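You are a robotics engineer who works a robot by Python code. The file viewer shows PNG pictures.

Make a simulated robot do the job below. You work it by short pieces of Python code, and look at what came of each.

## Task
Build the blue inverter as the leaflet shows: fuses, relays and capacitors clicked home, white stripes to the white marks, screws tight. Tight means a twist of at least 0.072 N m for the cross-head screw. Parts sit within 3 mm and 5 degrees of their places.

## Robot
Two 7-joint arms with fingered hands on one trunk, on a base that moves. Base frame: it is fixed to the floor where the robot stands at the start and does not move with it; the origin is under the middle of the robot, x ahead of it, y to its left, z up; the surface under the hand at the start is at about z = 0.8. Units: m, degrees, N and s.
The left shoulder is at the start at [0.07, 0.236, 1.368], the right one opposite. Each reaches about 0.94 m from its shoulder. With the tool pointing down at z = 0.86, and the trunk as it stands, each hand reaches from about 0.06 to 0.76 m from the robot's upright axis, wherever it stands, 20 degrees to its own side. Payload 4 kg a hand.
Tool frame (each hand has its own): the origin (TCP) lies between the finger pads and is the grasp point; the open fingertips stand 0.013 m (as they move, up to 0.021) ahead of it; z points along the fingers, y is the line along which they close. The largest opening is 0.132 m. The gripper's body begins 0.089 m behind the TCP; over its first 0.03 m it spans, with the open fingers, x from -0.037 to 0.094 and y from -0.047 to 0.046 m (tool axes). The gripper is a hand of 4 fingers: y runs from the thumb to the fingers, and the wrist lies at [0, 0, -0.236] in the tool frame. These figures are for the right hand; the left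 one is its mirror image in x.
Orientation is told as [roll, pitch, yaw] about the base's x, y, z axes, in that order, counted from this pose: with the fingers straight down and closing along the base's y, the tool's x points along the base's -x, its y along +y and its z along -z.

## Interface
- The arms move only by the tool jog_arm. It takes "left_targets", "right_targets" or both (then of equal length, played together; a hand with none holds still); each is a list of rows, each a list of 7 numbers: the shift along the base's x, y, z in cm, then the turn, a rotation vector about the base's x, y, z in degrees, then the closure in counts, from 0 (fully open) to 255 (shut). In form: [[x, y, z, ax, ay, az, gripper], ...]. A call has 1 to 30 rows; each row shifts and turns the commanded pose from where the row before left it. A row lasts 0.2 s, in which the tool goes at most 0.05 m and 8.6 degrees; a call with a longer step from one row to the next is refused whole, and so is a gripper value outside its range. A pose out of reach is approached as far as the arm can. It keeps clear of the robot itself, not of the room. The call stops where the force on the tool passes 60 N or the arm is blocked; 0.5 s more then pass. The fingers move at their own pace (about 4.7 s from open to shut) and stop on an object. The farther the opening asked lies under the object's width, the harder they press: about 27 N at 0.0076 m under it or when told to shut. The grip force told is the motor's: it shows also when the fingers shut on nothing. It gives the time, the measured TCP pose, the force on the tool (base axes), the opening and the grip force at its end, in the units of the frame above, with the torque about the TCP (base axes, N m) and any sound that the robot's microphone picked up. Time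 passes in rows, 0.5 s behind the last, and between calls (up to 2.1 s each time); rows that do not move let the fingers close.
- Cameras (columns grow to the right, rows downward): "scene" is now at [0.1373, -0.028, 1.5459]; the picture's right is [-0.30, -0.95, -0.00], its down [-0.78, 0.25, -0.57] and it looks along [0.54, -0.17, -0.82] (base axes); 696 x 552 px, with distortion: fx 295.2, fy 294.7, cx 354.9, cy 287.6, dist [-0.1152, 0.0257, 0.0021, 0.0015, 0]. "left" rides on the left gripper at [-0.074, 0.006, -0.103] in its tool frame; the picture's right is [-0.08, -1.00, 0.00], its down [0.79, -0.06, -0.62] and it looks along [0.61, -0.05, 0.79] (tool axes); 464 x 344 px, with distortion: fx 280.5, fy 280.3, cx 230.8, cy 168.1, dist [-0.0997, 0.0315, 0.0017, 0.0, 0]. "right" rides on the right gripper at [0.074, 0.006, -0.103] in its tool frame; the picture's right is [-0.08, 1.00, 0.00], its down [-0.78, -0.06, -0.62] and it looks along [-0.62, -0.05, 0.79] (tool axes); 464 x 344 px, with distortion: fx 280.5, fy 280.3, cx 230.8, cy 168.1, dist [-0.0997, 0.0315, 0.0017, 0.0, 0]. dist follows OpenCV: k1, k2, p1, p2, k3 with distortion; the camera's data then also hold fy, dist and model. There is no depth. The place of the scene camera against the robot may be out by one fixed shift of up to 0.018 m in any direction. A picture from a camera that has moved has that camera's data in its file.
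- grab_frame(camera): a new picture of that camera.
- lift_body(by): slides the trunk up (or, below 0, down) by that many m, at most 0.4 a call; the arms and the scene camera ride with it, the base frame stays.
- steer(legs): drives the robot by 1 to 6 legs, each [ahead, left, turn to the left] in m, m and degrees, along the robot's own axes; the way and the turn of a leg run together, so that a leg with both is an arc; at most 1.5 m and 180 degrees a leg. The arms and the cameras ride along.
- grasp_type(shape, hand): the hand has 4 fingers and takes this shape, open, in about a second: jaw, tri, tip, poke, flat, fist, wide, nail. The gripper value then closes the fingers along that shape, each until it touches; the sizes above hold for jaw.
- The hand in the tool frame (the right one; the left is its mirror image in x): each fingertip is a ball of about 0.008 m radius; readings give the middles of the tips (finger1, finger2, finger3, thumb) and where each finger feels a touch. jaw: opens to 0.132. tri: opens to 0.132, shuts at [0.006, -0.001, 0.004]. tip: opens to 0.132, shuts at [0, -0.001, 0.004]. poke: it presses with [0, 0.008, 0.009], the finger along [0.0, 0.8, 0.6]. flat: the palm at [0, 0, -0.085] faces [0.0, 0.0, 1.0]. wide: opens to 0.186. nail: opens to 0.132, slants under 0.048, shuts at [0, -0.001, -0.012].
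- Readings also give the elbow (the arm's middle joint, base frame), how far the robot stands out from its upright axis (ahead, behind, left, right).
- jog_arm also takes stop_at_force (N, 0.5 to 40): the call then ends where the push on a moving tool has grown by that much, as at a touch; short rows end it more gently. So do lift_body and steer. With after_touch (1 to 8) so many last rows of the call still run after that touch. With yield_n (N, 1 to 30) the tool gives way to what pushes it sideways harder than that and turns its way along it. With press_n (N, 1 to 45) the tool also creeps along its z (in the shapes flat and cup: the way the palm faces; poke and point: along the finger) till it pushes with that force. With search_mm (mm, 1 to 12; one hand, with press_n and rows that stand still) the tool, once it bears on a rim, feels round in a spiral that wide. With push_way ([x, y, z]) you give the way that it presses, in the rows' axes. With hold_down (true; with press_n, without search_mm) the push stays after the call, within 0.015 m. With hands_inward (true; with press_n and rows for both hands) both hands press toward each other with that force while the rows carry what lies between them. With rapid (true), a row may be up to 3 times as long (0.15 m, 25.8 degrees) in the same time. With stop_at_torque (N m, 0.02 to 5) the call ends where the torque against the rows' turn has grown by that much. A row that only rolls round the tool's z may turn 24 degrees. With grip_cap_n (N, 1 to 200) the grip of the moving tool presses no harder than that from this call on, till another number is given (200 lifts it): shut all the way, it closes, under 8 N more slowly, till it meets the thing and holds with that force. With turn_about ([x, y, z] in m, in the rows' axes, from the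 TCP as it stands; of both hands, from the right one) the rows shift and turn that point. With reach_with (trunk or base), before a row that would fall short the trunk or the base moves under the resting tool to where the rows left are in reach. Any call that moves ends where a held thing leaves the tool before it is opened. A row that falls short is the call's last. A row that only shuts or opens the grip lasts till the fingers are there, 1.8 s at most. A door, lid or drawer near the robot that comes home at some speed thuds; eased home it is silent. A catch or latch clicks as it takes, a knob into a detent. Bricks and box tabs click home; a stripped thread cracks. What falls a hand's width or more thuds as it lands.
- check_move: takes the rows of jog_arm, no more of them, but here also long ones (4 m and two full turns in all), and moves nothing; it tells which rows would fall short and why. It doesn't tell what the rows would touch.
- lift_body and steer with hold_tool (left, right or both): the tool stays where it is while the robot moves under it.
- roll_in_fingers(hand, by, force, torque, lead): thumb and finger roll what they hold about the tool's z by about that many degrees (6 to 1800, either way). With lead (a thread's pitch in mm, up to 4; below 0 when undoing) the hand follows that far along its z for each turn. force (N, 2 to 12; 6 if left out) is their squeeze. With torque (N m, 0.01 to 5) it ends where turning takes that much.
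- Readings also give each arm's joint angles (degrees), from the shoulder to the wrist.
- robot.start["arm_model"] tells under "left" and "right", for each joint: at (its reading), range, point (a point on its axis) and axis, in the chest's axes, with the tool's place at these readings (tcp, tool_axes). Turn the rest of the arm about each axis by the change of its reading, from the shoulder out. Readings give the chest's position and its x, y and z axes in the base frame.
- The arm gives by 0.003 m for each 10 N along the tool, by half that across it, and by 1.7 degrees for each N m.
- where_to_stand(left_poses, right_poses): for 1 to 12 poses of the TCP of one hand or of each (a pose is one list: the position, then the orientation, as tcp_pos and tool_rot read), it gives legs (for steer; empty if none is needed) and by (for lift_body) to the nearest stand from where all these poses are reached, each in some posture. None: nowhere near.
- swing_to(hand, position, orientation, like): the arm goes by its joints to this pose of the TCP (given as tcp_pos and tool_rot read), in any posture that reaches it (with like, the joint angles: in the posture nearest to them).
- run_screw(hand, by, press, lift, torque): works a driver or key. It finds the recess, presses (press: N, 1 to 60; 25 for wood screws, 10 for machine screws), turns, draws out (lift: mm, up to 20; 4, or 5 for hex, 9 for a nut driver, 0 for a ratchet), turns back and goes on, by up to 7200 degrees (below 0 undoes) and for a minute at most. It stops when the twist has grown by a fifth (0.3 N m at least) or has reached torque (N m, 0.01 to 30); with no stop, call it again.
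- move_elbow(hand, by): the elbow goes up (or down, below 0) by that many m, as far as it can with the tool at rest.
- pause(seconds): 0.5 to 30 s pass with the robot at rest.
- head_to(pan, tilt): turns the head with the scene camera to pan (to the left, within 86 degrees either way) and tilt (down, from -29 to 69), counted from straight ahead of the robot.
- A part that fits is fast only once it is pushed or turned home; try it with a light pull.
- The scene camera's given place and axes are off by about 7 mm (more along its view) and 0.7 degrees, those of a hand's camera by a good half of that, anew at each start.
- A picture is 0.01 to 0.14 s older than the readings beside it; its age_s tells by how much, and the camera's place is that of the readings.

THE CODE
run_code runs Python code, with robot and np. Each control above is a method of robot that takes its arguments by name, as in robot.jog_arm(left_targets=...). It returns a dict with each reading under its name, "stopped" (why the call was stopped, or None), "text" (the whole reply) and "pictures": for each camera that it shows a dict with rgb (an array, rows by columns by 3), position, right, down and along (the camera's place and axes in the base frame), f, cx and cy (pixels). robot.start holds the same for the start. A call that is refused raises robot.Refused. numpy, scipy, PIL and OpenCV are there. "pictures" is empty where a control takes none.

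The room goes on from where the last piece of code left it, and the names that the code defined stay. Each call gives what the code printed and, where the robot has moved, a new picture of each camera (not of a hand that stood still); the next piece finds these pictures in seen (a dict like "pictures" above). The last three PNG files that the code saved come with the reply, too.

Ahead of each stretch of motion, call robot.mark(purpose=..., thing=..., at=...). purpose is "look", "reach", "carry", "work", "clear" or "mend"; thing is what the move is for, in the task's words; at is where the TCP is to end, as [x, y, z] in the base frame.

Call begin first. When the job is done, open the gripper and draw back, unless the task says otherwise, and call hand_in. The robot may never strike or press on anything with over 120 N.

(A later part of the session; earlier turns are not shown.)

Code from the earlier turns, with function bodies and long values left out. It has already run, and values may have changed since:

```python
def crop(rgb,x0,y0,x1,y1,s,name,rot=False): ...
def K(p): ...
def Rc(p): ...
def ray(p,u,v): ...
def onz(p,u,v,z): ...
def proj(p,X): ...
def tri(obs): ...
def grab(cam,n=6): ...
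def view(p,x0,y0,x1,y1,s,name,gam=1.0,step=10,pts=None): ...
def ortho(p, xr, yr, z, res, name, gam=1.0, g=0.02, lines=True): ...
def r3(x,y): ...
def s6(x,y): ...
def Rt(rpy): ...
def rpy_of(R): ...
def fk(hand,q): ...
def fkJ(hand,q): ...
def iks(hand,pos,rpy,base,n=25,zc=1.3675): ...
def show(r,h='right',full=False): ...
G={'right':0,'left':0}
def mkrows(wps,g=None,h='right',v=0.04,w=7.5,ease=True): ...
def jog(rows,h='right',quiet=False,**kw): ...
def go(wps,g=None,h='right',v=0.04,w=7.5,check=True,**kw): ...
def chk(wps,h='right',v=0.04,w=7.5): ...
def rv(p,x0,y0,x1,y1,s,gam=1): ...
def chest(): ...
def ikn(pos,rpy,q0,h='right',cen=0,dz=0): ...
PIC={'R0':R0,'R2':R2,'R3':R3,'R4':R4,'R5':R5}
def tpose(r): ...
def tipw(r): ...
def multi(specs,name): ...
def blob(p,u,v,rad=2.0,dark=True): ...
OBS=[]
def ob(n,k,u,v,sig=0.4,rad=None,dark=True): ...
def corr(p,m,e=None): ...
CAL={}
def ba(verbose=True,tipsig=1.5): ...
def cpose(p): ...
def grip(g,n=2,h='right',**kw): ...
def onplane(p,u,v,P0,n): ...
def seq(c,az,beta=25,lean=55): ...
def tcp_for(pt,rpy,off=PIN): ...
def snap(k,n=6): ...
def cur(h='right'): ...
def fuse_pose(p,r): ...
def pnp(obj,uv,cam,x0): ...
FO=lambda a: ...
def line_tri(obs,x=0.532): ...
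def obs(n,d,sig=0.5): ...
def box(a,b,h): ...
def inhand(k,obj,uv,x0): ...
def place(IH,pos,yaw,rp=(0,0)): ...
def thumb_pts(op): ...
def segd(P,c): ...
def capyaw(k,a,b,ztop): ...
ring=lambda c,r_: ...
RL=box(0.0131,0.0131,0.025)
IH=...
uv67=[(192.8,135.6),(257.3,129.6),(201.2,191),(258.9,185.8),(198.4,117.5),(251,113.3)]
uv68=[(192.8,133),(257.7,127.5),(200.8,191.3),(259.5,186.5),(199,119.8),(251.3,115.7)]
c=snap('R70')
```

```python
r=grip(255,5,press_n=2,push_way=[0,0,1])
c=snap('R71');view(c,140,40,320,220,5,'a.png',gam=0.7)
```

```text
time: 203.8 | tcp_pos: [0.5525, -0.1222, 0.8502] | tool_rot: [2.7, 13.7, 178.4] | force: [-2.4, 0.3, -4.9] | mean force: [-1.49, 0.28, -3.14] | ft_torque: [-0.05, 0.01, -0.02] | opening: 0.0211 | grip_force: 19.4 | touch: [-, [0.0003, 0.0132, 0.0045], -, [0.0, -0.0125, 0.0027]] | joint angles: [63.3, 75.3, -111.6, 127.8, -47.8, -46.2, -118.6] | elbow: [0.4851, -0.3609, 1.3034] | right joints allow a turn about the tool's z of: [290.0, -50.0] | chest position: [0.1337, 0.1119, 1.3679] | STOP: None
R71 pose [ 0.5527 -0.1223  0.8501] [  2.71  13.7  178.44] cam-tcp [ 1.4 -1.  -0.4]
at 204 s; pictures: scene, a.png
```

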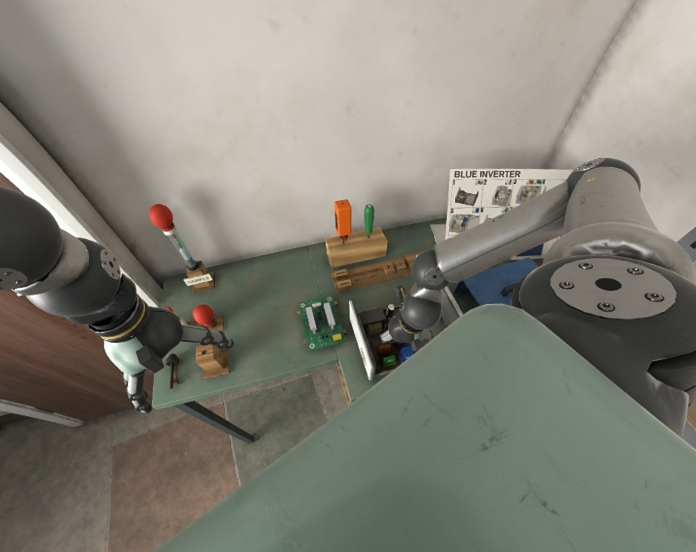

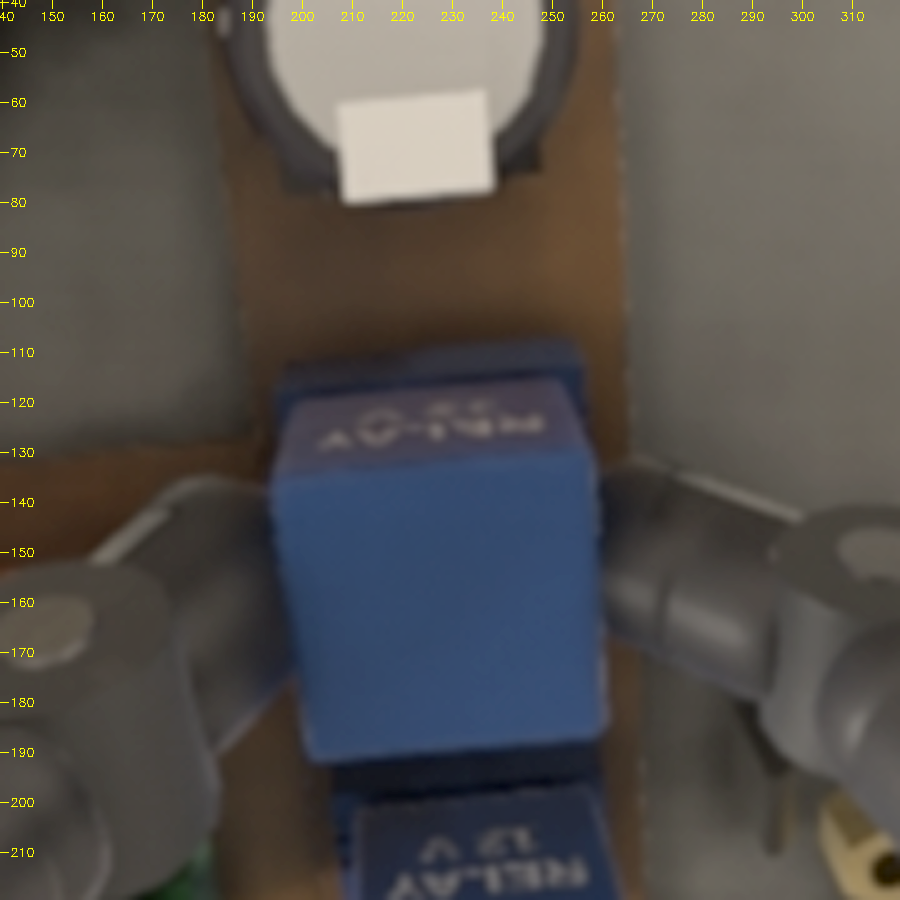

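```python
def whosees(P,margin=10):
    out=[]
    for k in PIC:
        if k not in CAL: continue
        c=CAL[k]
        d=np.array(P)-np.array(c['position'])
        if d@np.array(c['along'])/np.linalg.norm(d)<0.65: continue
        u,v=proj(c,[P])[0];h,w=c['rgb'].shape[:2]
        if margin<u<w-margin and margin<v<h-margin: out.append((k,int(u),int(v),round(float(np.linalg.norm(d)),2)))
    return out
print(whosees([0.684,0.064,0.83]))
print(whosees([0.635,-0.2537,0.822]))
print(whosees([0.498,-0.25,0.822]))
```

```text
[('R2', 343, 81, 0.45), ('R4', 200, 236, 0.39), ('S0', 269, 285, 0.91), ('S3', 319, 317, 0.83), ('R8', 208, 92, 0.26), ('S8', 320, 317, 0.84), ('R12', 83, 264, 0.2), ('S16', 320, 317, 0.84), ('R21', 77, 169, 0.3), ('S21', 319, 316, 0.84), ('R22', 74, 164, 0.29), ('R23', 74, 162, 0.29), ('R24', 65, 200, 0.28), ('R25', 95, 180, 0.3), ('R26', 376, 234, 0.24), ('R27', 394, 266, 0.22), ('R28', 394, 265, 0.22), ('R29', 370, 219, 0.24), ('R30', 78, 285, 0.29), ('S30', 319, 317, 0.83), ('R31', 71, 300, 0.28), ('R32', 70, 304, 0.28), ('R33', 70, 310, 0.27), ('R37', 435, 247, 0.25), ('R38', 44, 280, 0.31), ('R39', 32, 299, 0.3), ('R40', 453, 234, 0.37), ('R41', 371, 295, 0.37), ('R42', 368, 319, 0.36), ('R43', 368, 319, 0.36), ('R44', 357, 292, 0.37), ('S44', 319, 317, 0.83), ('R45', 216, 284, 0.3), ('S45', 319, 317, 0.83), ('R46', 218, 298, 0.29), ('R47', 218, 301, 0.29), ('R48', 218, 306, 0.28), ('S52', 319, 317, 0.84), ('R57', 378, 260, 0.29), ('R58', 398, 295, 0.28), ('R59', 375, 261, 0.29), ('R60', 71, 305, 0.34), ('R61', 64, 318, 0.34), ('R62', 59, 327, 0.33), ('R63', 60, 329, 0.33), ('S67', 319, 317, 0.83)]
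[('R0', 319, 153, 0.51), ('S0', 374, 275, 0.91), ('S3', 429, 304, 0.89), ('S8', 429, 304, 0.89), ('S16', 429, 304, 0.9), ('S21', 428, 304, 0.9), ('S30', 429, 304, 0.89), ('S44', 429, 304, 0.89), ('S45', 429, 304, 0.89), ('S52', 429, 304, 0.89), ('R64', 377, 312, 0.29), ('R66', 378, 304, 0.29), ('S67', 429, 304, 0.89)]
[('R0', 332, 76, 0.45), ('S0', 389, 312, 0.84), ('S3', 450, 345, 0.84), ('S8', 450, 344, 0.84), ('S16', 450, 344, 0.84), ('S21', 449, 344, 0.84), ('S30', 450, 345, 0.84), ('S44', 450, 345, 0.84), ('S45', 450, 345, 0.84), ('R52', 385, 185, 0.26), ('S52', 450, 345, 0.84), ('R53', 395, 204, 0.25), ('R54', 398, 209, 0.25), ('R55', 403, 213, 0.24), ('R56', 377, 142, 0.28), ('R67', 416, 181, 0.23), ('S67', 450, 345, 0.84), ('R68', 431, 194, 0.22), ('R69', 435, 195, 0.22), ('R70', 446, 200, 0.21), ('R71', 440, 199, 0.21)]
at 204 s; pictures: none, as the robot has not moved
```

```python
multi([(CAL['R8'],110,10,310,190,4,0.7),(CAL['R4'],130,180,270,300,4,0.7),(CAL['R26'],270,130,464,344,3,0.7),(CAL['R21'],0,90,180,260,4,0.7)],'a.png')
multi([(CAL['R45'],110,200,320,344,4,0.7),(CAL['R12'],0,150,200,344,3,0.7),(CAL['S0'],230,240,410,340,6,0.7)],'b.png')
multi([(CAL['R0'],230,40,400,200,4,0.7),(CAL['R56'],250,0,464,220,3,0.7),(CAL['R64'],260,220,464,344,4,0.7)],'c.png')
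```

```text
at 204 s; pictures: a.png, b.png, c.png
```

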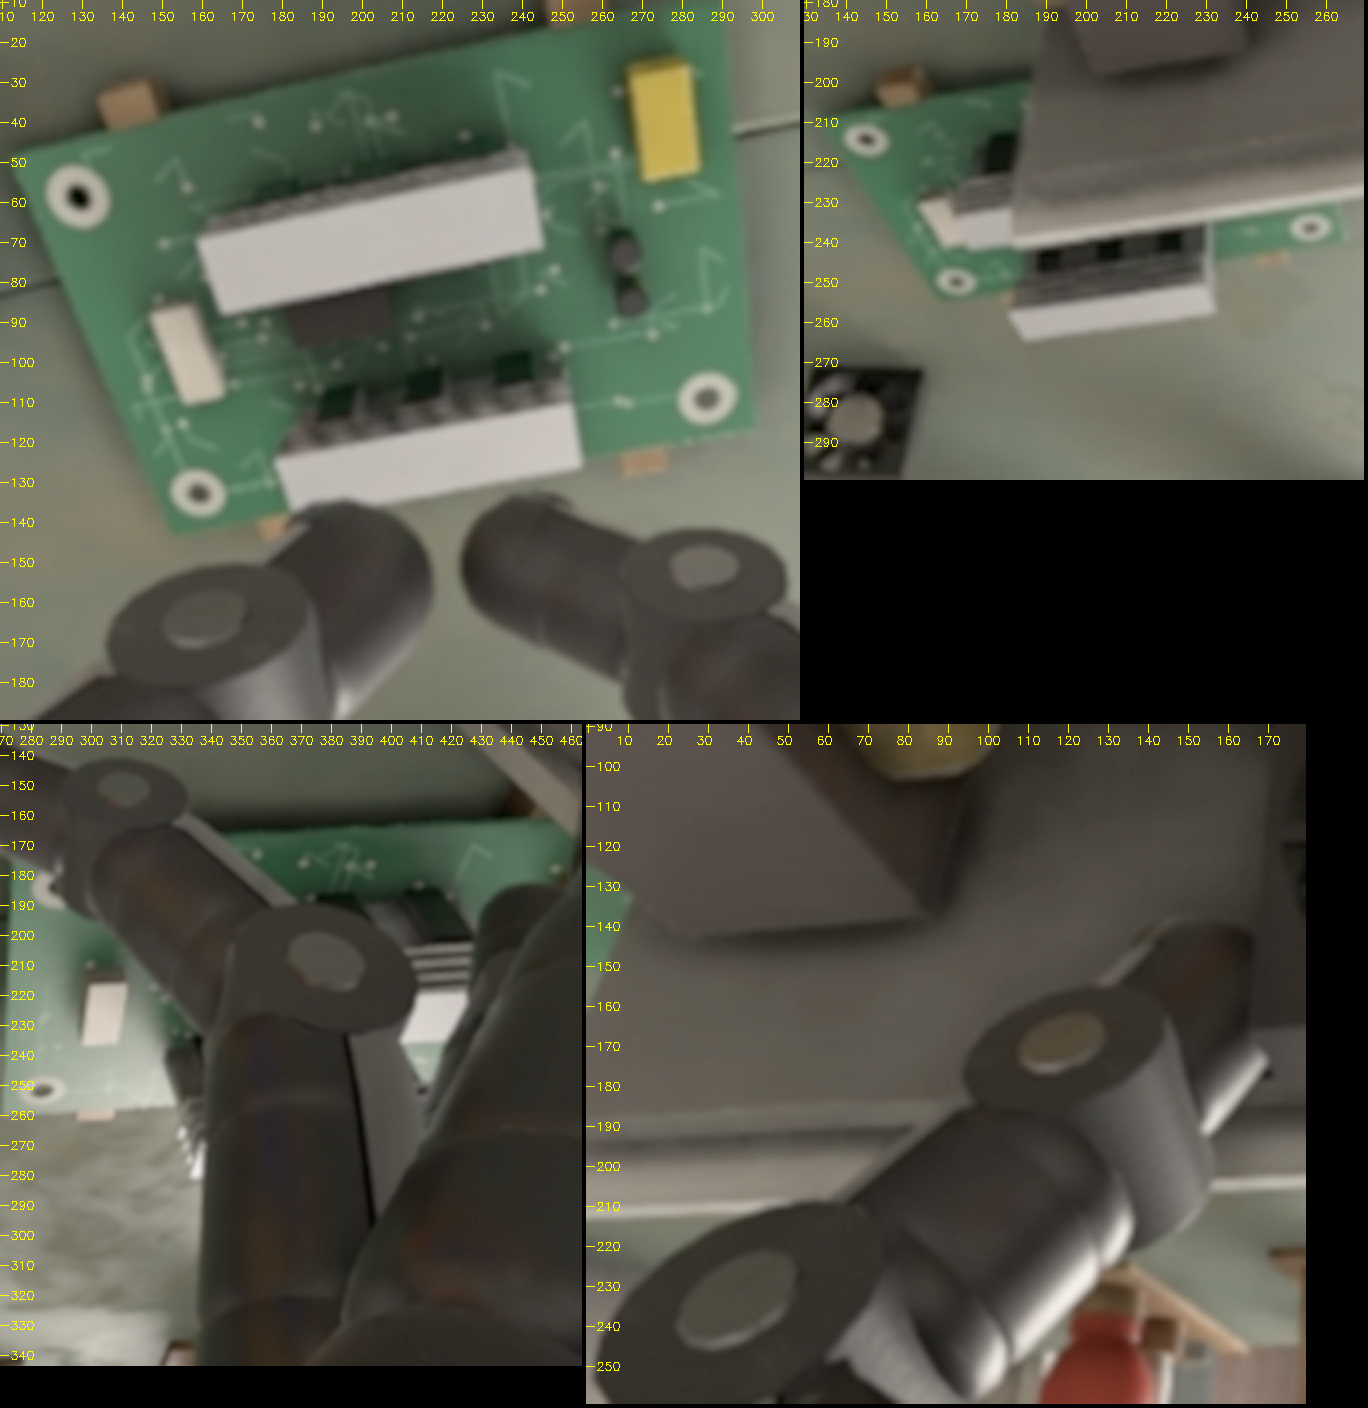

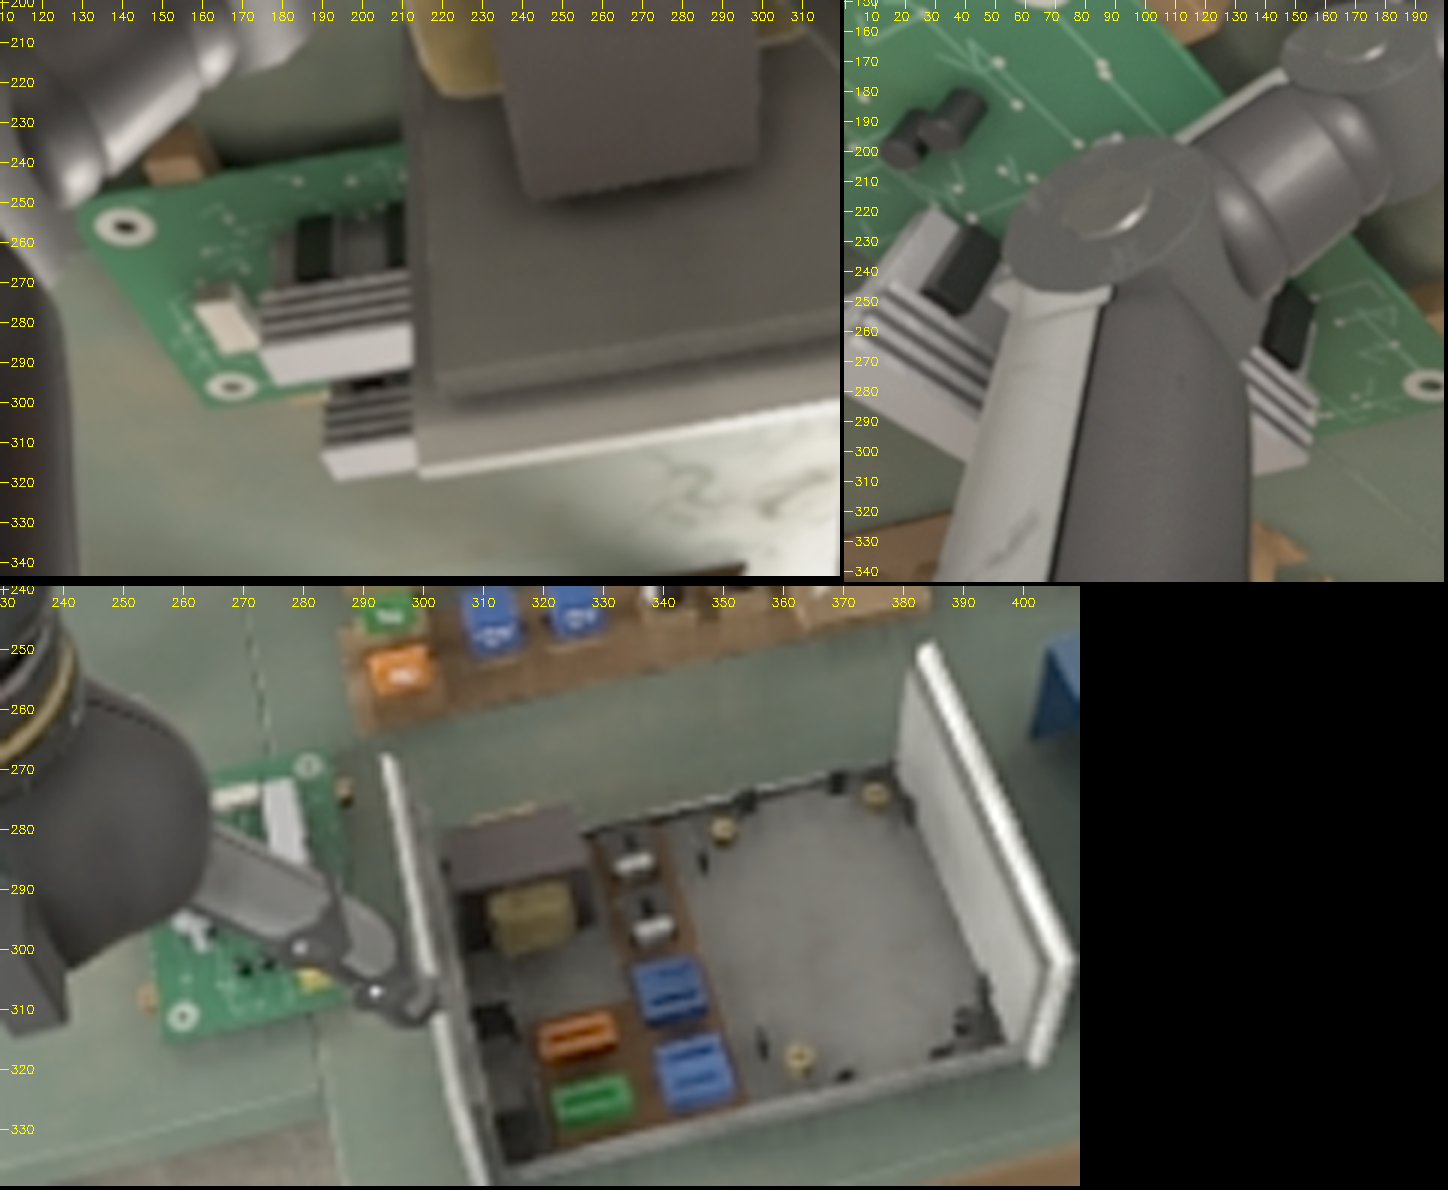

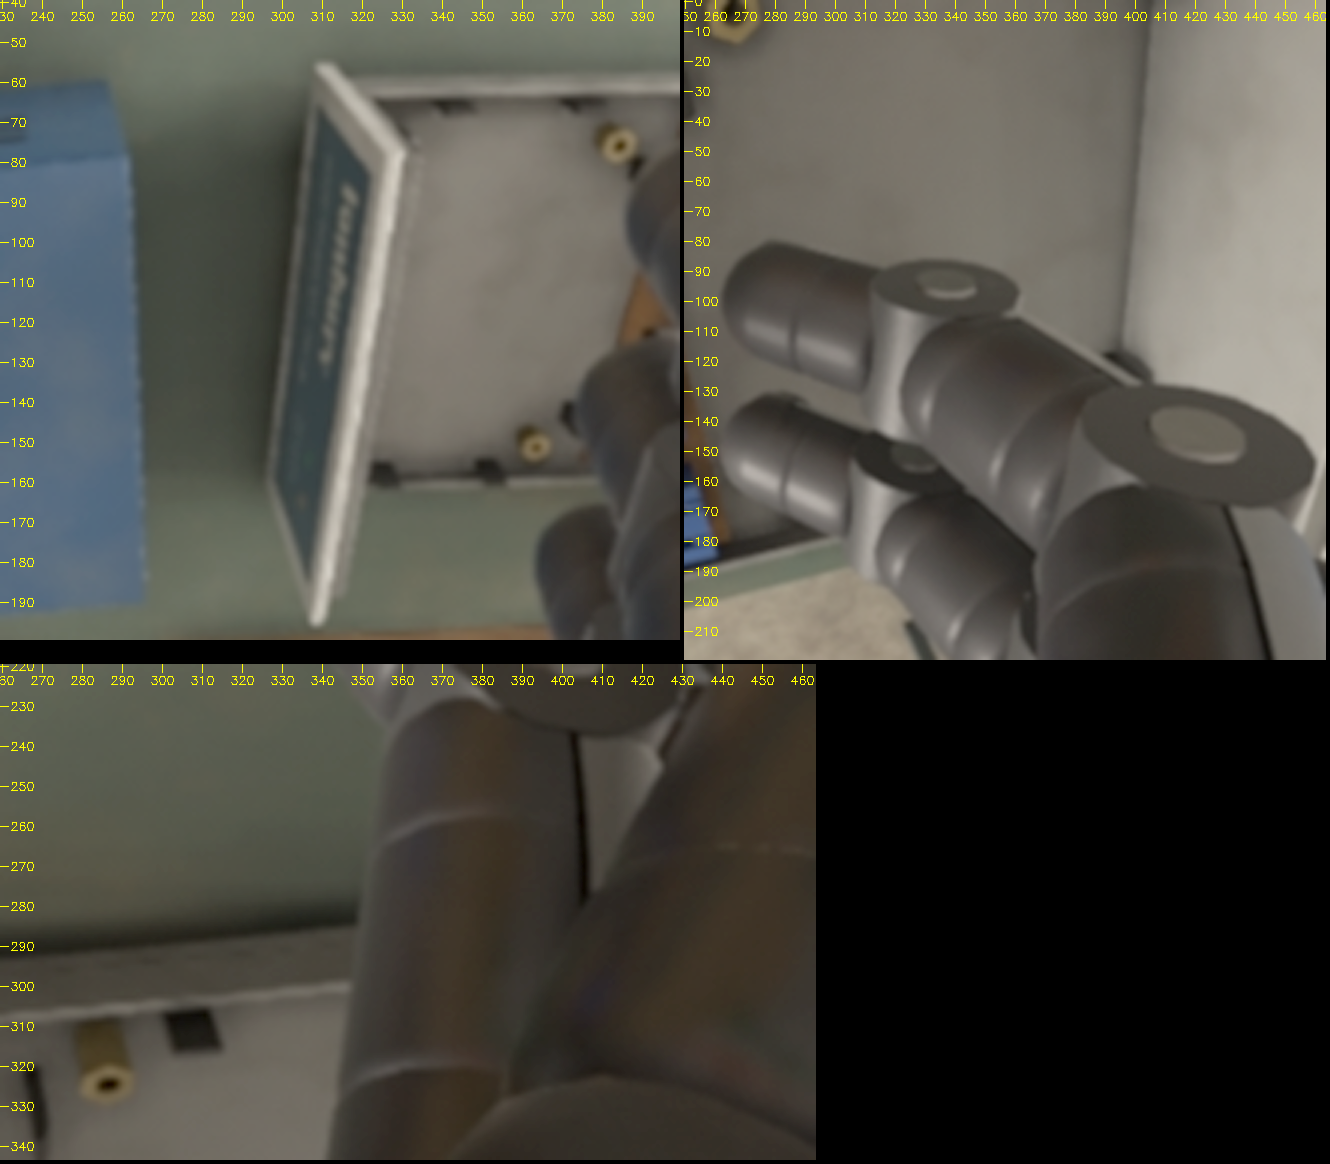

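```python
robot.mark(purpose='clear',thing='relay',at=[0.60,-0.10,0.955])
r=grip(191,1)
print(r['right_opening'])
if r['right_opening']>0.029:
    r=go([([0.5525,-0.1225,0.89],[2.7,13.7,178.4]),([0.60,-0.10,0.955],[2,12,178.5])],v=0.035)
    robot.mark(purpose='reach',thing='board',at=[0.684,0.0885,0.841])
    r=show(robot.grasp_type(shape='jaw',hand='right'),full=True);G['right']=0
    c=snap('R72');s=snap('S72');view(c,0,0,464,344,3,'a.png',gam=0.7,step=20)
```

```text
time: 206.2 | tcp_pos: [0.5528, -0.1222, 0.85] | tool_rot: [2.7, 13.7, 178.4] | force: [-0.4, -0.3, -0.2] | mean force: [-0.86, 0.26, -0.34] | ft_torque: [0.01, 0.0, 0.0] | opening: 0.0331 | grip_force: 0.0 | joint angles: [63.3, 75.4, -111.6, 127.7, -47.7, -46.2, -118.8] | elbow: [0.4811, -0.3604, 1.3053] | right joints allow a turn about the tool's z of: [290.0, -50.0] | chest position: [0.1335, 0.1122, 1.3679] | STOP: None
0.0331
time: 208.2 | tcp_pos: [0.6005, -0.0993, 0.9538] | tool_rot: [2.2, 11.9, 178.4] | force: [0.2, 1.0, -0.6] | ft_torque: [0.01, -0.01, 0.01] | opening: 0.033 | grip_force: 0.1 | joint angles: [77.0, 75.5, -99.6, 133.5, -75.2, -29.7, -102.3] | elbow: [0.4978, -0.3538, 1.3373] | right joints allow a turn about the tool's z of: [270.0, -70.0] | chest position: [0.1339, 0.1124, 1.3679] | STOP: None
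time: 209.1 | tcp_pos: [0.6004, -0.0993, 0.9538] | tool_rot: [2.2, 11.9, 178.4] | force: [-0.7, 0.4, 0.6] | ft_torque: [-0.01, 0.0, 0.0] | opening: 0.1315 | grip_force: 0.1 | shape: jaw | fingertips: [[0.0233, 0.0756, 0.0056], [0.0003, 0.0718, 0.0061], [-0.0231, 0.0746, 0.0051], [-0.0006, -0.0709, 0.0054]] | joint angles: [77.0, 75.5, -99.6, 133.5, -75.2, -29.7, -102.3] | elbow: [0.4978, -0.3538, 1.3373] | robot x, y, heading: [0.1326, 0.1121, 20.1] | chest position: [0.1337, 0.1123, 1.3679] | STOP: None
R72 pose [ 0.6006 -0.0994  0.954 ] [  2.1   11.95 178.4 ] cam-tcp [ 1.6 -0.7  1.1]
at 209 s; pictures: scene, right, a.png
```

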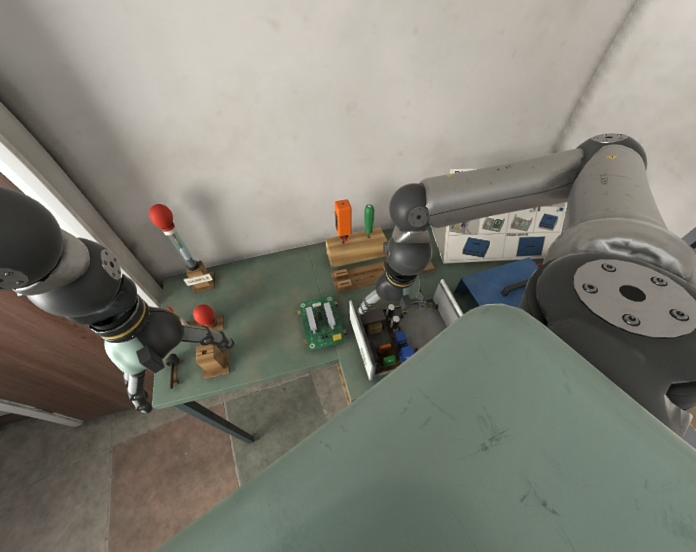

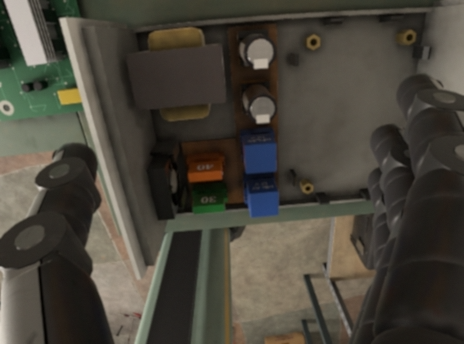

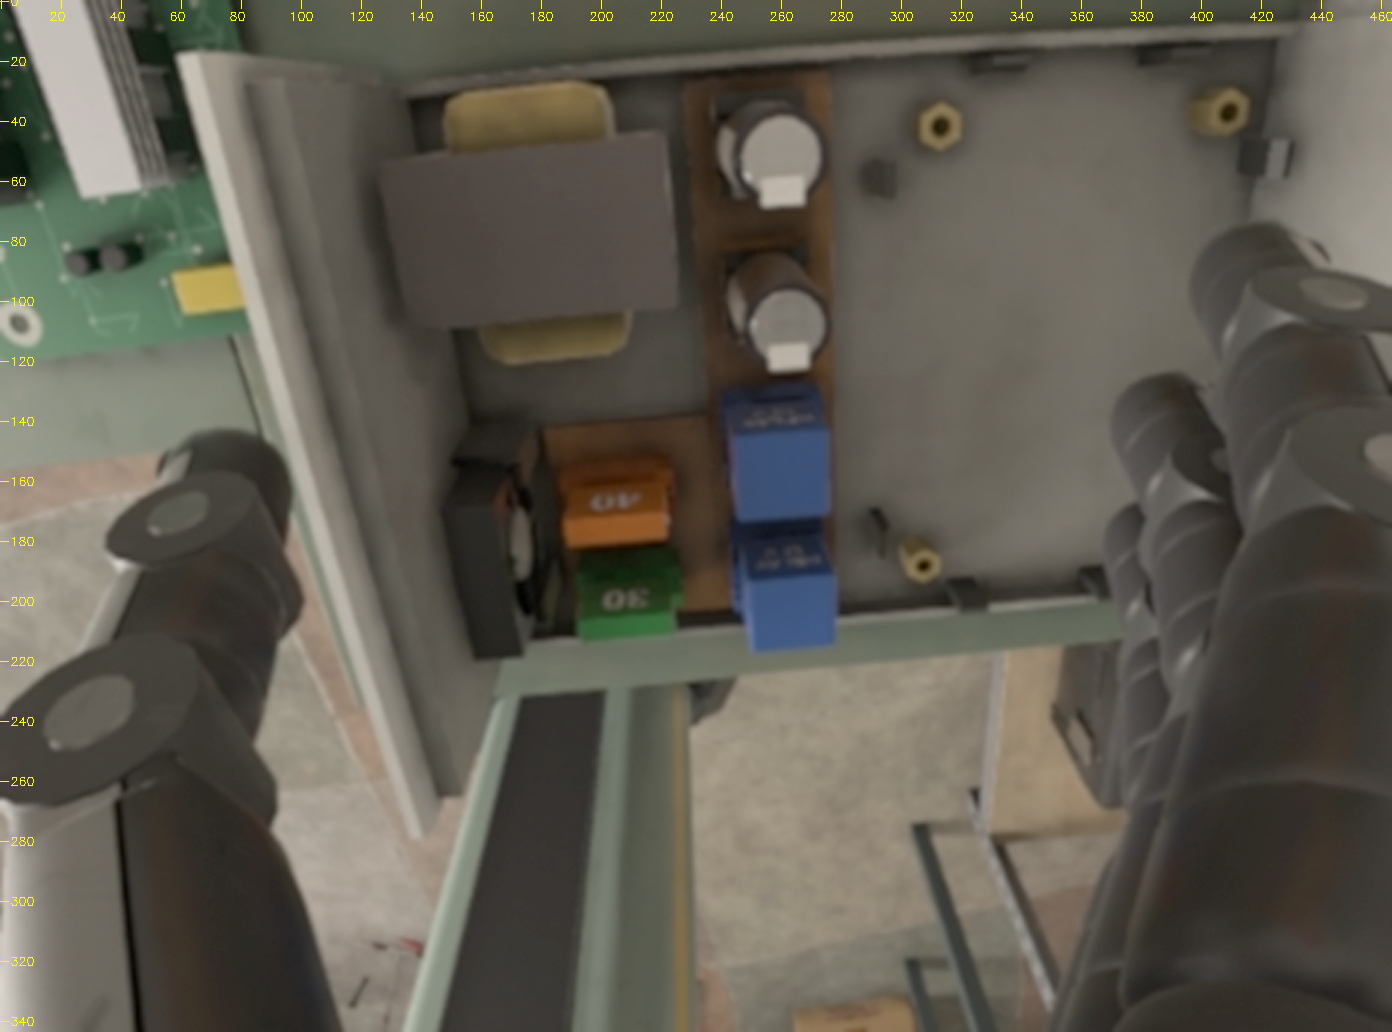

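```python
print(sorted(set(o[0] for o in OBS)))
print([o for o in OBS if o[0].lower().startswith(('s','b'))])
c=CAL['R72']
for n,(u,v) in {'FL':(313,42),'FR':(409,37.3),'NL':(307.3,188)}.items():
    u,v=blob(PIC['R72'],u,v,4,True);print(n,u,v,onz(c,u,v,0.822))
multi([(c,280,10,440,75,8,0.7),(c,280,160,400,215,8,0.7)],'a.png')
```

```text
['A1', 'A2', 'A3', 'A4', 'A5', 'A6', 'B1', 'B2', 'Bw', 'Bw2', 'bFL', 'bFR', 'bNL', 'bar1', 'bar2', 'bar3', 'blkNL', 'dHole', 'dTop', 'f1', 'f2', 'f3', 'f4', 'f5', 'f6', 'g1', 'g2', 'g3', 'g4', 'g5', 'g6', 'gFb', 'gFi', 'gNi', 'gr1', 'gr2', 'gr3', 'gr4', 'gsl', 'hNL', 'hNR', 'hoFL', 'nFL', 'nFR', 'nNLb', 'nNR', 'nNRb', 'o1', 'o2', 'o3', 'o4', 'oFL', 'oFR', 'oNL', 'oNLb', 'oNR', 'oNRb', 'osl', 'rLFL', 'rLFR', 'rLNL', 'rLNR', 'rRFL', 'rRNL', 'rRNR', 'rRNRb', 'sF1', 'sF2', 'sF3', 'sF4', 'sHole', 'sN1', 'sN2', 'sN3', 'sN4', 'sTop', 'sc1', 'sc2', 'sc3', 'stFL', 'stFR', 'stNL', 'trFL', 'trNL']
[('stFL', 'R4', 164.44, 43.81, 0.3), ('stNL', 'R4', 329.44, 4.94, 0.3), ('stFL', 'R0', 363.69, 151.44, 0.3), ('stNL', 'R0', 384.56, 76.06, 0.3), ('stFL', 'S0', 349.81, 282.19, 0.3), ('stNL', 'S0', 362.81, 317.81, 0.3), ('stFR', 'S0', 375.19, 271.81, 0.3), ('bFR', 'R2', 297.56, 108.06, 0.3), ('bFL', 'R2', 341.31, 121.31, 0.3), ('bNL', 'R2', 387.94, 41.19, 0.3), ('bFR', 'R4', 145.19, 214.44, 0.3), ('bFL', 'R4', 167.69, 250.06, 0.3), ('bNL', 'R4', 256.19, 236.56, 0.3), ('bFR', 'S3', 328.56, 298.31, 0.3), ('bFL', 'S3', 302.06, 304.81, 0.3), ('bNL', 'S3', 311.31, 345.31, 0.3), ('bFR', 'S0', 280.56, 271.94, 0.3), ('bNL', 'S0', 259.94, 311.31, 0.3), ('bNL', 'L2', 410.81, 6.81, 0.3), ('sc1', 'R2', 104, 83.2, 0.5), ('sc2', 'R2', 73.8, 75.5, 0.5), ('sc3', 'R2', 88.8, 102.8, 0.5), ('sc1', 'R0', 298.99666666666667, 210.99666666666667, 0.5), ('sc2', 'R0', 276.99666666666667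, 211.66333333333336, 0.5), ('sc3', 'R0', 286.99666666666667, 224.32999999999998, 0.5), ('bFR', 'R8', 129.19, 58.94, 0.3), ('bFL', 'R8', 159.31, 132.94, 0.3), ('bNL', 'R8', 286.31, 109.19, 0.3), ('bNL', 'R19', 55.69, 13.31, 0.6), ('bFL', 'R9', 420.19, 88.19, 0.6), ('bFL', 'R10', 341.69, 19.81, 0.6), ('bFL', 'R11', 69.19, 130.31, 0.6), ('stFL', 'S3', 404.19, 312.19, 0.3), ('blkNL', 'R9', 132, 173, 1.0), ('blkNL', 'R10', 55, 177, 1.0), ('blkNL', 'R2', 249.5, 159, 1.0), ('blkNL', 'S3', 331, 267, 1.0), ('blkNL', 'S0', 287.3, 241.5, 1.0), ('sTop', 'R2', 151.1, 244.9, 0.3), ('sTop', 'S3', 368.4, 205.5, 0.3), ('sTop', 'S0', 317.7, 181.5, 0.3), ('sHole', 'R2', 166, 181.2, 0.5), ('sHole', 'S3', 368.4, 236.5, 0.5), ('sHole', 'S0', 322.3, 212.5, 0.5), ('blkNL', 'R26', 107, 140, 0.5), ('bFL', 'R26', 283.81, 251.94, 0.5), ('B1', 'R4', 175.2, 97.8, 0.5), ('B1', 'R2', 222.8, 12, 0.5), ('B2', 'R4', 176.8, 102.3, 0.5), ('B2', 'R2', 226.5, 13.2, 0.5), ('Bw', 'R4', 189, 87.3, 0.5), ('Bw', 'R30', 4.3, 25.5, 0.5), ('Bw2', 'R4', 193.3, 105.6, 0.5), ('Bw2', 'R30', 22.5, 63.5, 0.5), ('Bw2', 'R2', 235.8, 2.8, 0.5), ('stNL', 'R52', 291.19, 198.06, 0.5), ('sF1', 'R45', 341, 100, 0.5), ('sF1', 'R38', 92.5, 69, 0.5), ('sF1', 'R4', 261.3, 97.5, 0.5), ('sF1', 'R30', 158.7, 60.3, 0.5), ('sF2', 'R45', 387, 92, 0.5), ('sF2', 'R38', 152, 63, 0.5), ('sF2', 'R53', 204, 196.3, 0.5), ('sF2', 'R4', 294.3, 91.3, 0.5), ('sF2', 'R30', 219.3, 53.7, 0.5), ('sF3', 'R45', 395.3, 40.3, 0.5), ('sF3', 'R53', 252, 191.5, 0.5), ('sF3', 'R4', 289.8, 57.5, 0.5), ('sF4', 'R45', 344.5, 48, 0.5), ('sF4', 'R4', 256.5, 64.3, 0.5), ('sN1', 'R45', 412.3, 87.7, 0.5), ('sN1', 'R38', 186.3, 60.2, 0.5), ('sN1', 'R53', 207.7, 214, 0.5), ('sN1', 'R4', 311.3, 87.8, 0.5), ('sN1', 'R30', 253.7, 49.7, 0.5), ('sN2', 'R45', 456.5, 81, 0.5), ('sN2',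 'R38', 248.3, 55.3, 0.5), ('sN2', 'R53', 211, 243.3, 0.5), ('sN2', 'R4', 343.7, 81.7, 0.5), ('sN2', 'R30', 313.7, 45, 0.5), ('sN3', 'R53', 254.3, 238, 0.5), ('sN3', 'R4', 343.7, 46.7, 0.5), ('sN4', 'R45', 423, 35.7, 0.5), ('sN4', 'R53', 252.5, 209.5, 0.5), ('sN4', 'R4', 309, 53.3, 0.5), ('bar1', 'R34', 28, 158.5, 0.5), ('bar1', 'R37', 46.5, 131.7, 0.5), ('bar2', 'R34', 16, 138.5, 0.5), ('bar2', 'R37', 37.5, 114, 0.5), ('bar2', 'R40', 236.5, 325.3, 0.5), ('bar3', 'R37', 19.5, 126.5, 0.5), ('bar3', 'R40', 238, 338.5, 0.5), ('sc1', 'R49', 141, 56.3, 1.0), ('sc1', 'R51', 141, 55.3, 1.0), ('sc2', 'R49', 54.5, 59, 1.0), ('sc2', 'R51', 58, 57.5, 1.0), ('sc3', 'R49', 113, 124.5, 1.0), ('sc3', 'R51', 113.5, 121.5, 1.0)]
FL 313.19 41.81 [ 0.6375 -0.1757  0.822 ]
FR 408.94 37.19 [ 0.6347 -0.2571  0.822 ]
NL 307.56 187.94 [ 0.5009 -0.171   0.822 ]
at 209 s; pictures: a.png
```

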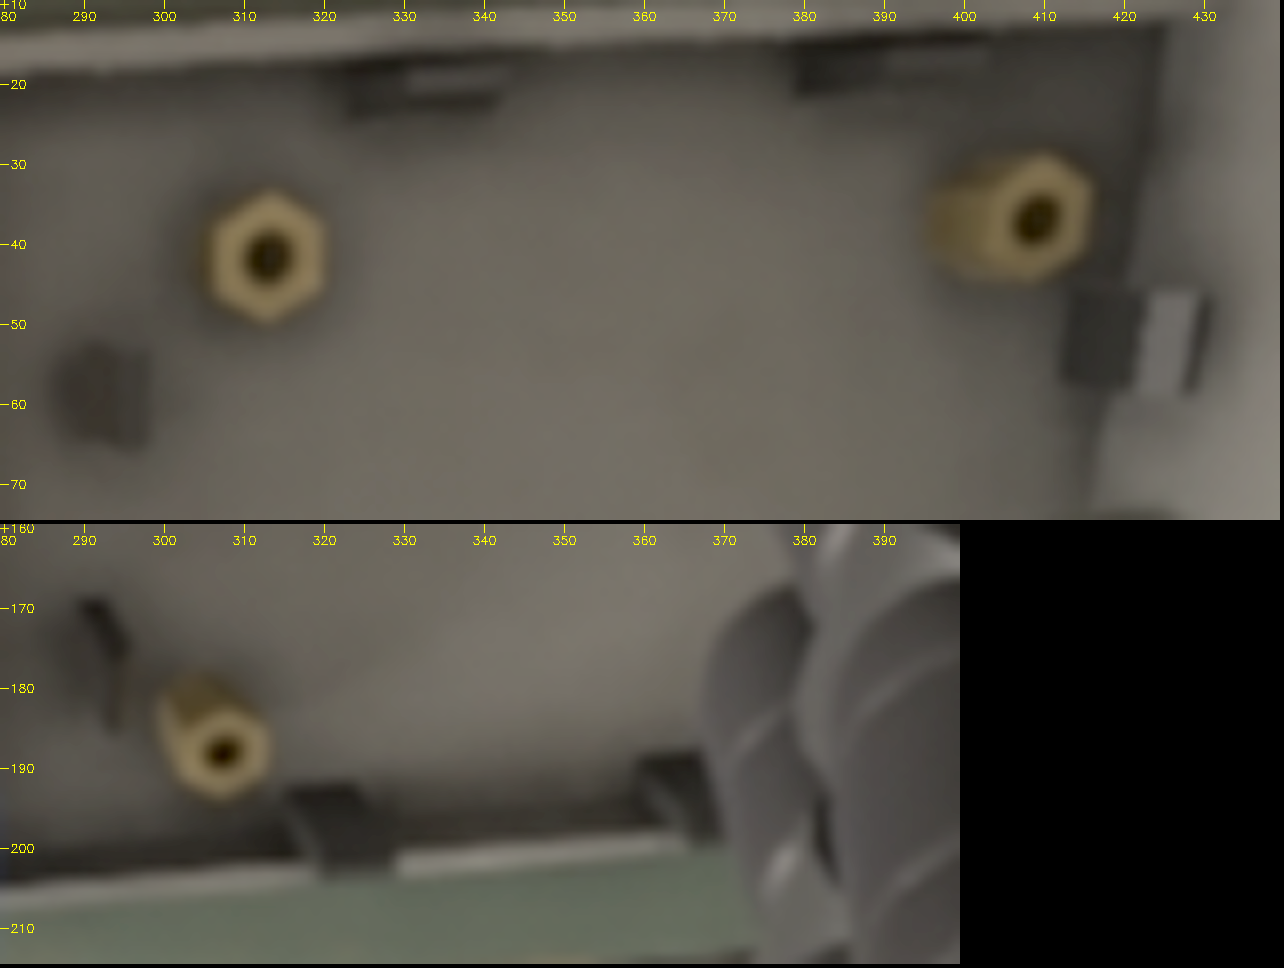

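```python
ob('stFL','R72',313.19,41.81,0.3);ob('stFR','R72',408.94,37.19,0.3);ob('stNL','R72',307.56,187.94,0.3)
ob('stFL','R64',286.5,324.5,0.5,rad=3);ob('stNL','R68',312.5,206.5,0.5,rad=4);ob('bNL','R72',6,107.5,0.6,rad=3)
print([o for o in OBS if o[1] in('R64','R68','R72')])
# heat sink top corners: L=left sink, Q=right sink; F/N far/near; l/r
obs('LFr',{'R8':(178,124.3),'R4':(180.7,257.8),'R45':(190,312.3)})
obs('LNr',{'R8':(252.3,110),'R4':(230.8,250.3)})
obs('LNl',{'R8':(255,126),'R4':(232.3,257.8)})
obs('LFl',{'R4':(184.3,264.7),'R45':(193.8,319.7)})
obs('QFr',{'R8':(158.5,68.7),'R45':(174.3,286.5),'R4':(166.8,233)})
obs('QFl',{'R8':(164.3,88.3),'R45':(179,296),'R4':(170.3,241.8)})
obs('QNr',{'R8':(242,50.8),'R72':(46,63.3)})
obs('QNl',{'R8':(245.5,71.3),'R72':(26,65.3)})
ba(False);X=CAL['X'];TC=CAL['tool']
for n in ['stFL','stFR','stNL','bFL','bFR','bNL','LFr','LFl','LNr','LNl','QFr','QFl','QNr','QNl']: print(n,X[n],CAL['sd'][n].round(1))
print(np.linalg.norm(X['stFL']-X['stFR']),np.linalg.norm(X['stFL']-X['stNL']),np.linalg.norm(X['bFL']-X['bFR']),np.linalg.norm(X['bFL']-X['bNL']))
```

```text
[('stFL', 'R72', 313.19, 41.81, 0.3), ('stFR', 'R72', 408.94, 37.19, 0.3), ('stNL', 'R72', 307.56, 187.94, 0.3), ('stFL', 'R64', 286.69, 324.94, 0.5), ('stNL', 'R68', 312.81, 206.81, 0.5), ('bNL', 'R72', 5.69, 107.31, 0.6)]
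mount R [ 1.3 -0.2  6.7] [-0.33 -0.25 -0.02] sd [0.3 0.3 0.4] [0.07 0.06 0.06]  S [ 2.6  5.4 -4.9] [-0.06 -0.04  0.48]
stFL [ 0.6367 -0.1745  0.8237] [0.3 0.3 0.7]
stFR [ 0.6345 -0.2507  0.8318] [0.4 2.3 3.7]
stNL [ 0.501  -0.1702  0.8238] [0.3 0.3 0.7]
bFL [0.7511 0.1034 0.8119] [0.3 0.3 0.5]
bFR [0.7496 0.0225 0.812 ] [0.5 0.4 0.9]
bNL [0.615  0.1056 0.8125] [0.3 0.4 0.5]
LFr [0.7167 0.0812 0.8462] [0.5 0.9 1. ]
LFl [0.7175 0.0978 0.8465] [1.5 3.9 2.3]
LNr [0.648  0.0827 0.8455] [0.5 1.  1.4]
LNl [0.6488 0.0981 0.847 ] [0.5 1.2 1.5]
QFr [0.7153 0.0287 0.8462] [0.5 0.6 0.9]
QFl [0.7167 0.0454 0.8466] [0.5 0.7 0.9]
QNr [0.6472 0.0289 0.8505] [0.4 0.9 2. ]
QNl [0.6479 0.0458 0.849 ] [0.4 1.1 2.1]
0.07660487034097563 0.13579046896265695 0.08091682156859907 0.13609538057056716
at 209 s; pictures: none, as the robot has not moved
```

```python
for pit in (0,5):
    chk([([0.675,0.075,0.945],[2.5,pit+2,179.1]),([0.6827,0.090,0.885],[2.5,pit,179.1]),([0.6827,0.090,0.8425],None),([0.6827,0.090,0.90],None),([0.665,0.05,0.96],None),([0.60,-0.14,0.96],None),([0.575,-0.18,0.93],None),([0.569,-0.187,0.856],[2.5,pit,178.3])])
print(robot.start['arm_model']['right'])
```

```text
22 every row is in reach
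right fingertips at the last pose, as now bent (base frame): [[0.589, -0.264, 0.855], [0.566, -0.259, 0.854], [0.543, -0.261, 0.855], [0.57, -0.115, 0.849]]
22 every row is in reach
right fingertips at the last pose, as now bent (base frame): [[0.589, -0.264, 0.857], [0.566, -0.259, 0.854], [0.543, -0.261, 0.853], [0.57, -0.115, 0.849]]
{'at': [-19.26, 131.34, 7.19, 123.94, -53.67, 22.5, 51.37], 'range': [[-66.0, 170.0], [-23.0, 147.0], [-147.0, 147.0], [2.0, 144.0], [-84.0, 84.0], [-115.0, 115.0], [-172.0, 172.0]], 'point': [[0.0659, -0.1607, 0.0007], [0.0659, -0.234, 0.0007], [0.0884, -0.3121, 0.0659], [0.1714, -0.4919, 0.2105], [0.3852, -0.3735, 0.07], [0.4091, -0.3924, -0.0023], [0.4093, -0.3924, -0.0573]], 'axis': [[0.0, -1.0, 0.0011], [-0.945, 0.0004, 0.3271], [0.2161, -0.7501, 0.625], [0.1254, 0.6562, 0.7441], [0.7199, -0.5763, 0.3869], [0.6243, 0.7812, 0.0022], [0.0049, -0.0012, -1.0]], 'slides': [False, False, False, False, False, False, False], 'tcp': [0.4102, -0.3926, -0.2387], 'tool_axes': [[-1.0, 0.0, -0.0049], [0.0, 1.0, -0.0012], [0.0049, -0.0012, -1.0]]}
at 209 s; pictures: scene
```

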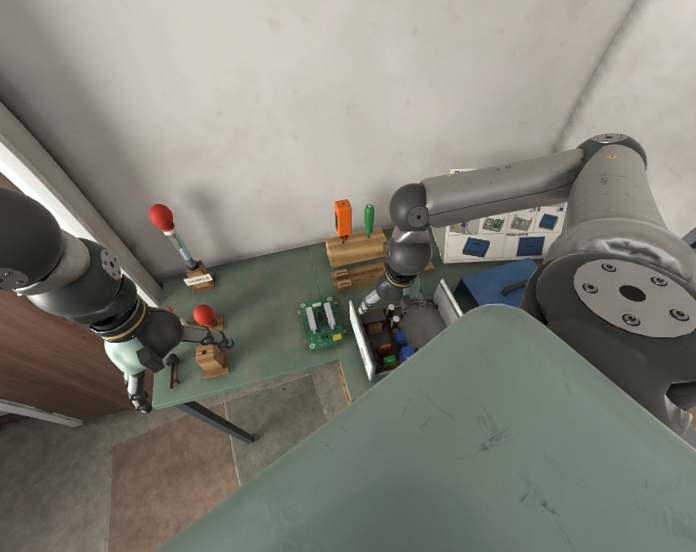

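```python
rp=[2.5,5,179.1];t=tcp_for([0.6827,0.090,0.838],rp);print(t)
robot.mark(purpose='reach',thing='board',at=[float(a) for a in t])
r=go([([0.672,0.065,0.94],[2.5,7,179.1]),(t+[0,0,0.03],rp)],g=200,v=0.018,grip_cap_n=15)
c=snap('R73');view(c,0,0,464,344,3,'a.png',gam=0.7,step=20,pts=[X[n] for n in ['bFL','bFR','bNL','LFr','LFl','LNr','LNl','QFr','QFl']])
```

```text
[0.6823 0.0892 0.842 ]
time: 213.4 | tcp_pos: [0.6805, 0.0879, 0.8734] | tool_rot: [2.3, 5.3, 179.4] | force: [0.7, -0.1, -0.4] | ft_torque: [0.02, 0.0, 0.03] | opening: 0.0299 | grip_force: 0.1 | joint angles: [81.0, 35.2, -110.7, 96.2, -66.4, -15.8, -98.8] | elbow: [0.6142, -0.1481, 1.3133] | right joints allow a turn about the tool's z of: [280.0, -80.0] | chest position: [0.1347, 0.1124, 1.3676] | STOP: None
R73 pose [0.6808 0.088  0.8736] [  2.35   5.32 179.43] cam-tcp [2.  0.6 1.3]
at 213 s; pictures: scene, right, a.png
```

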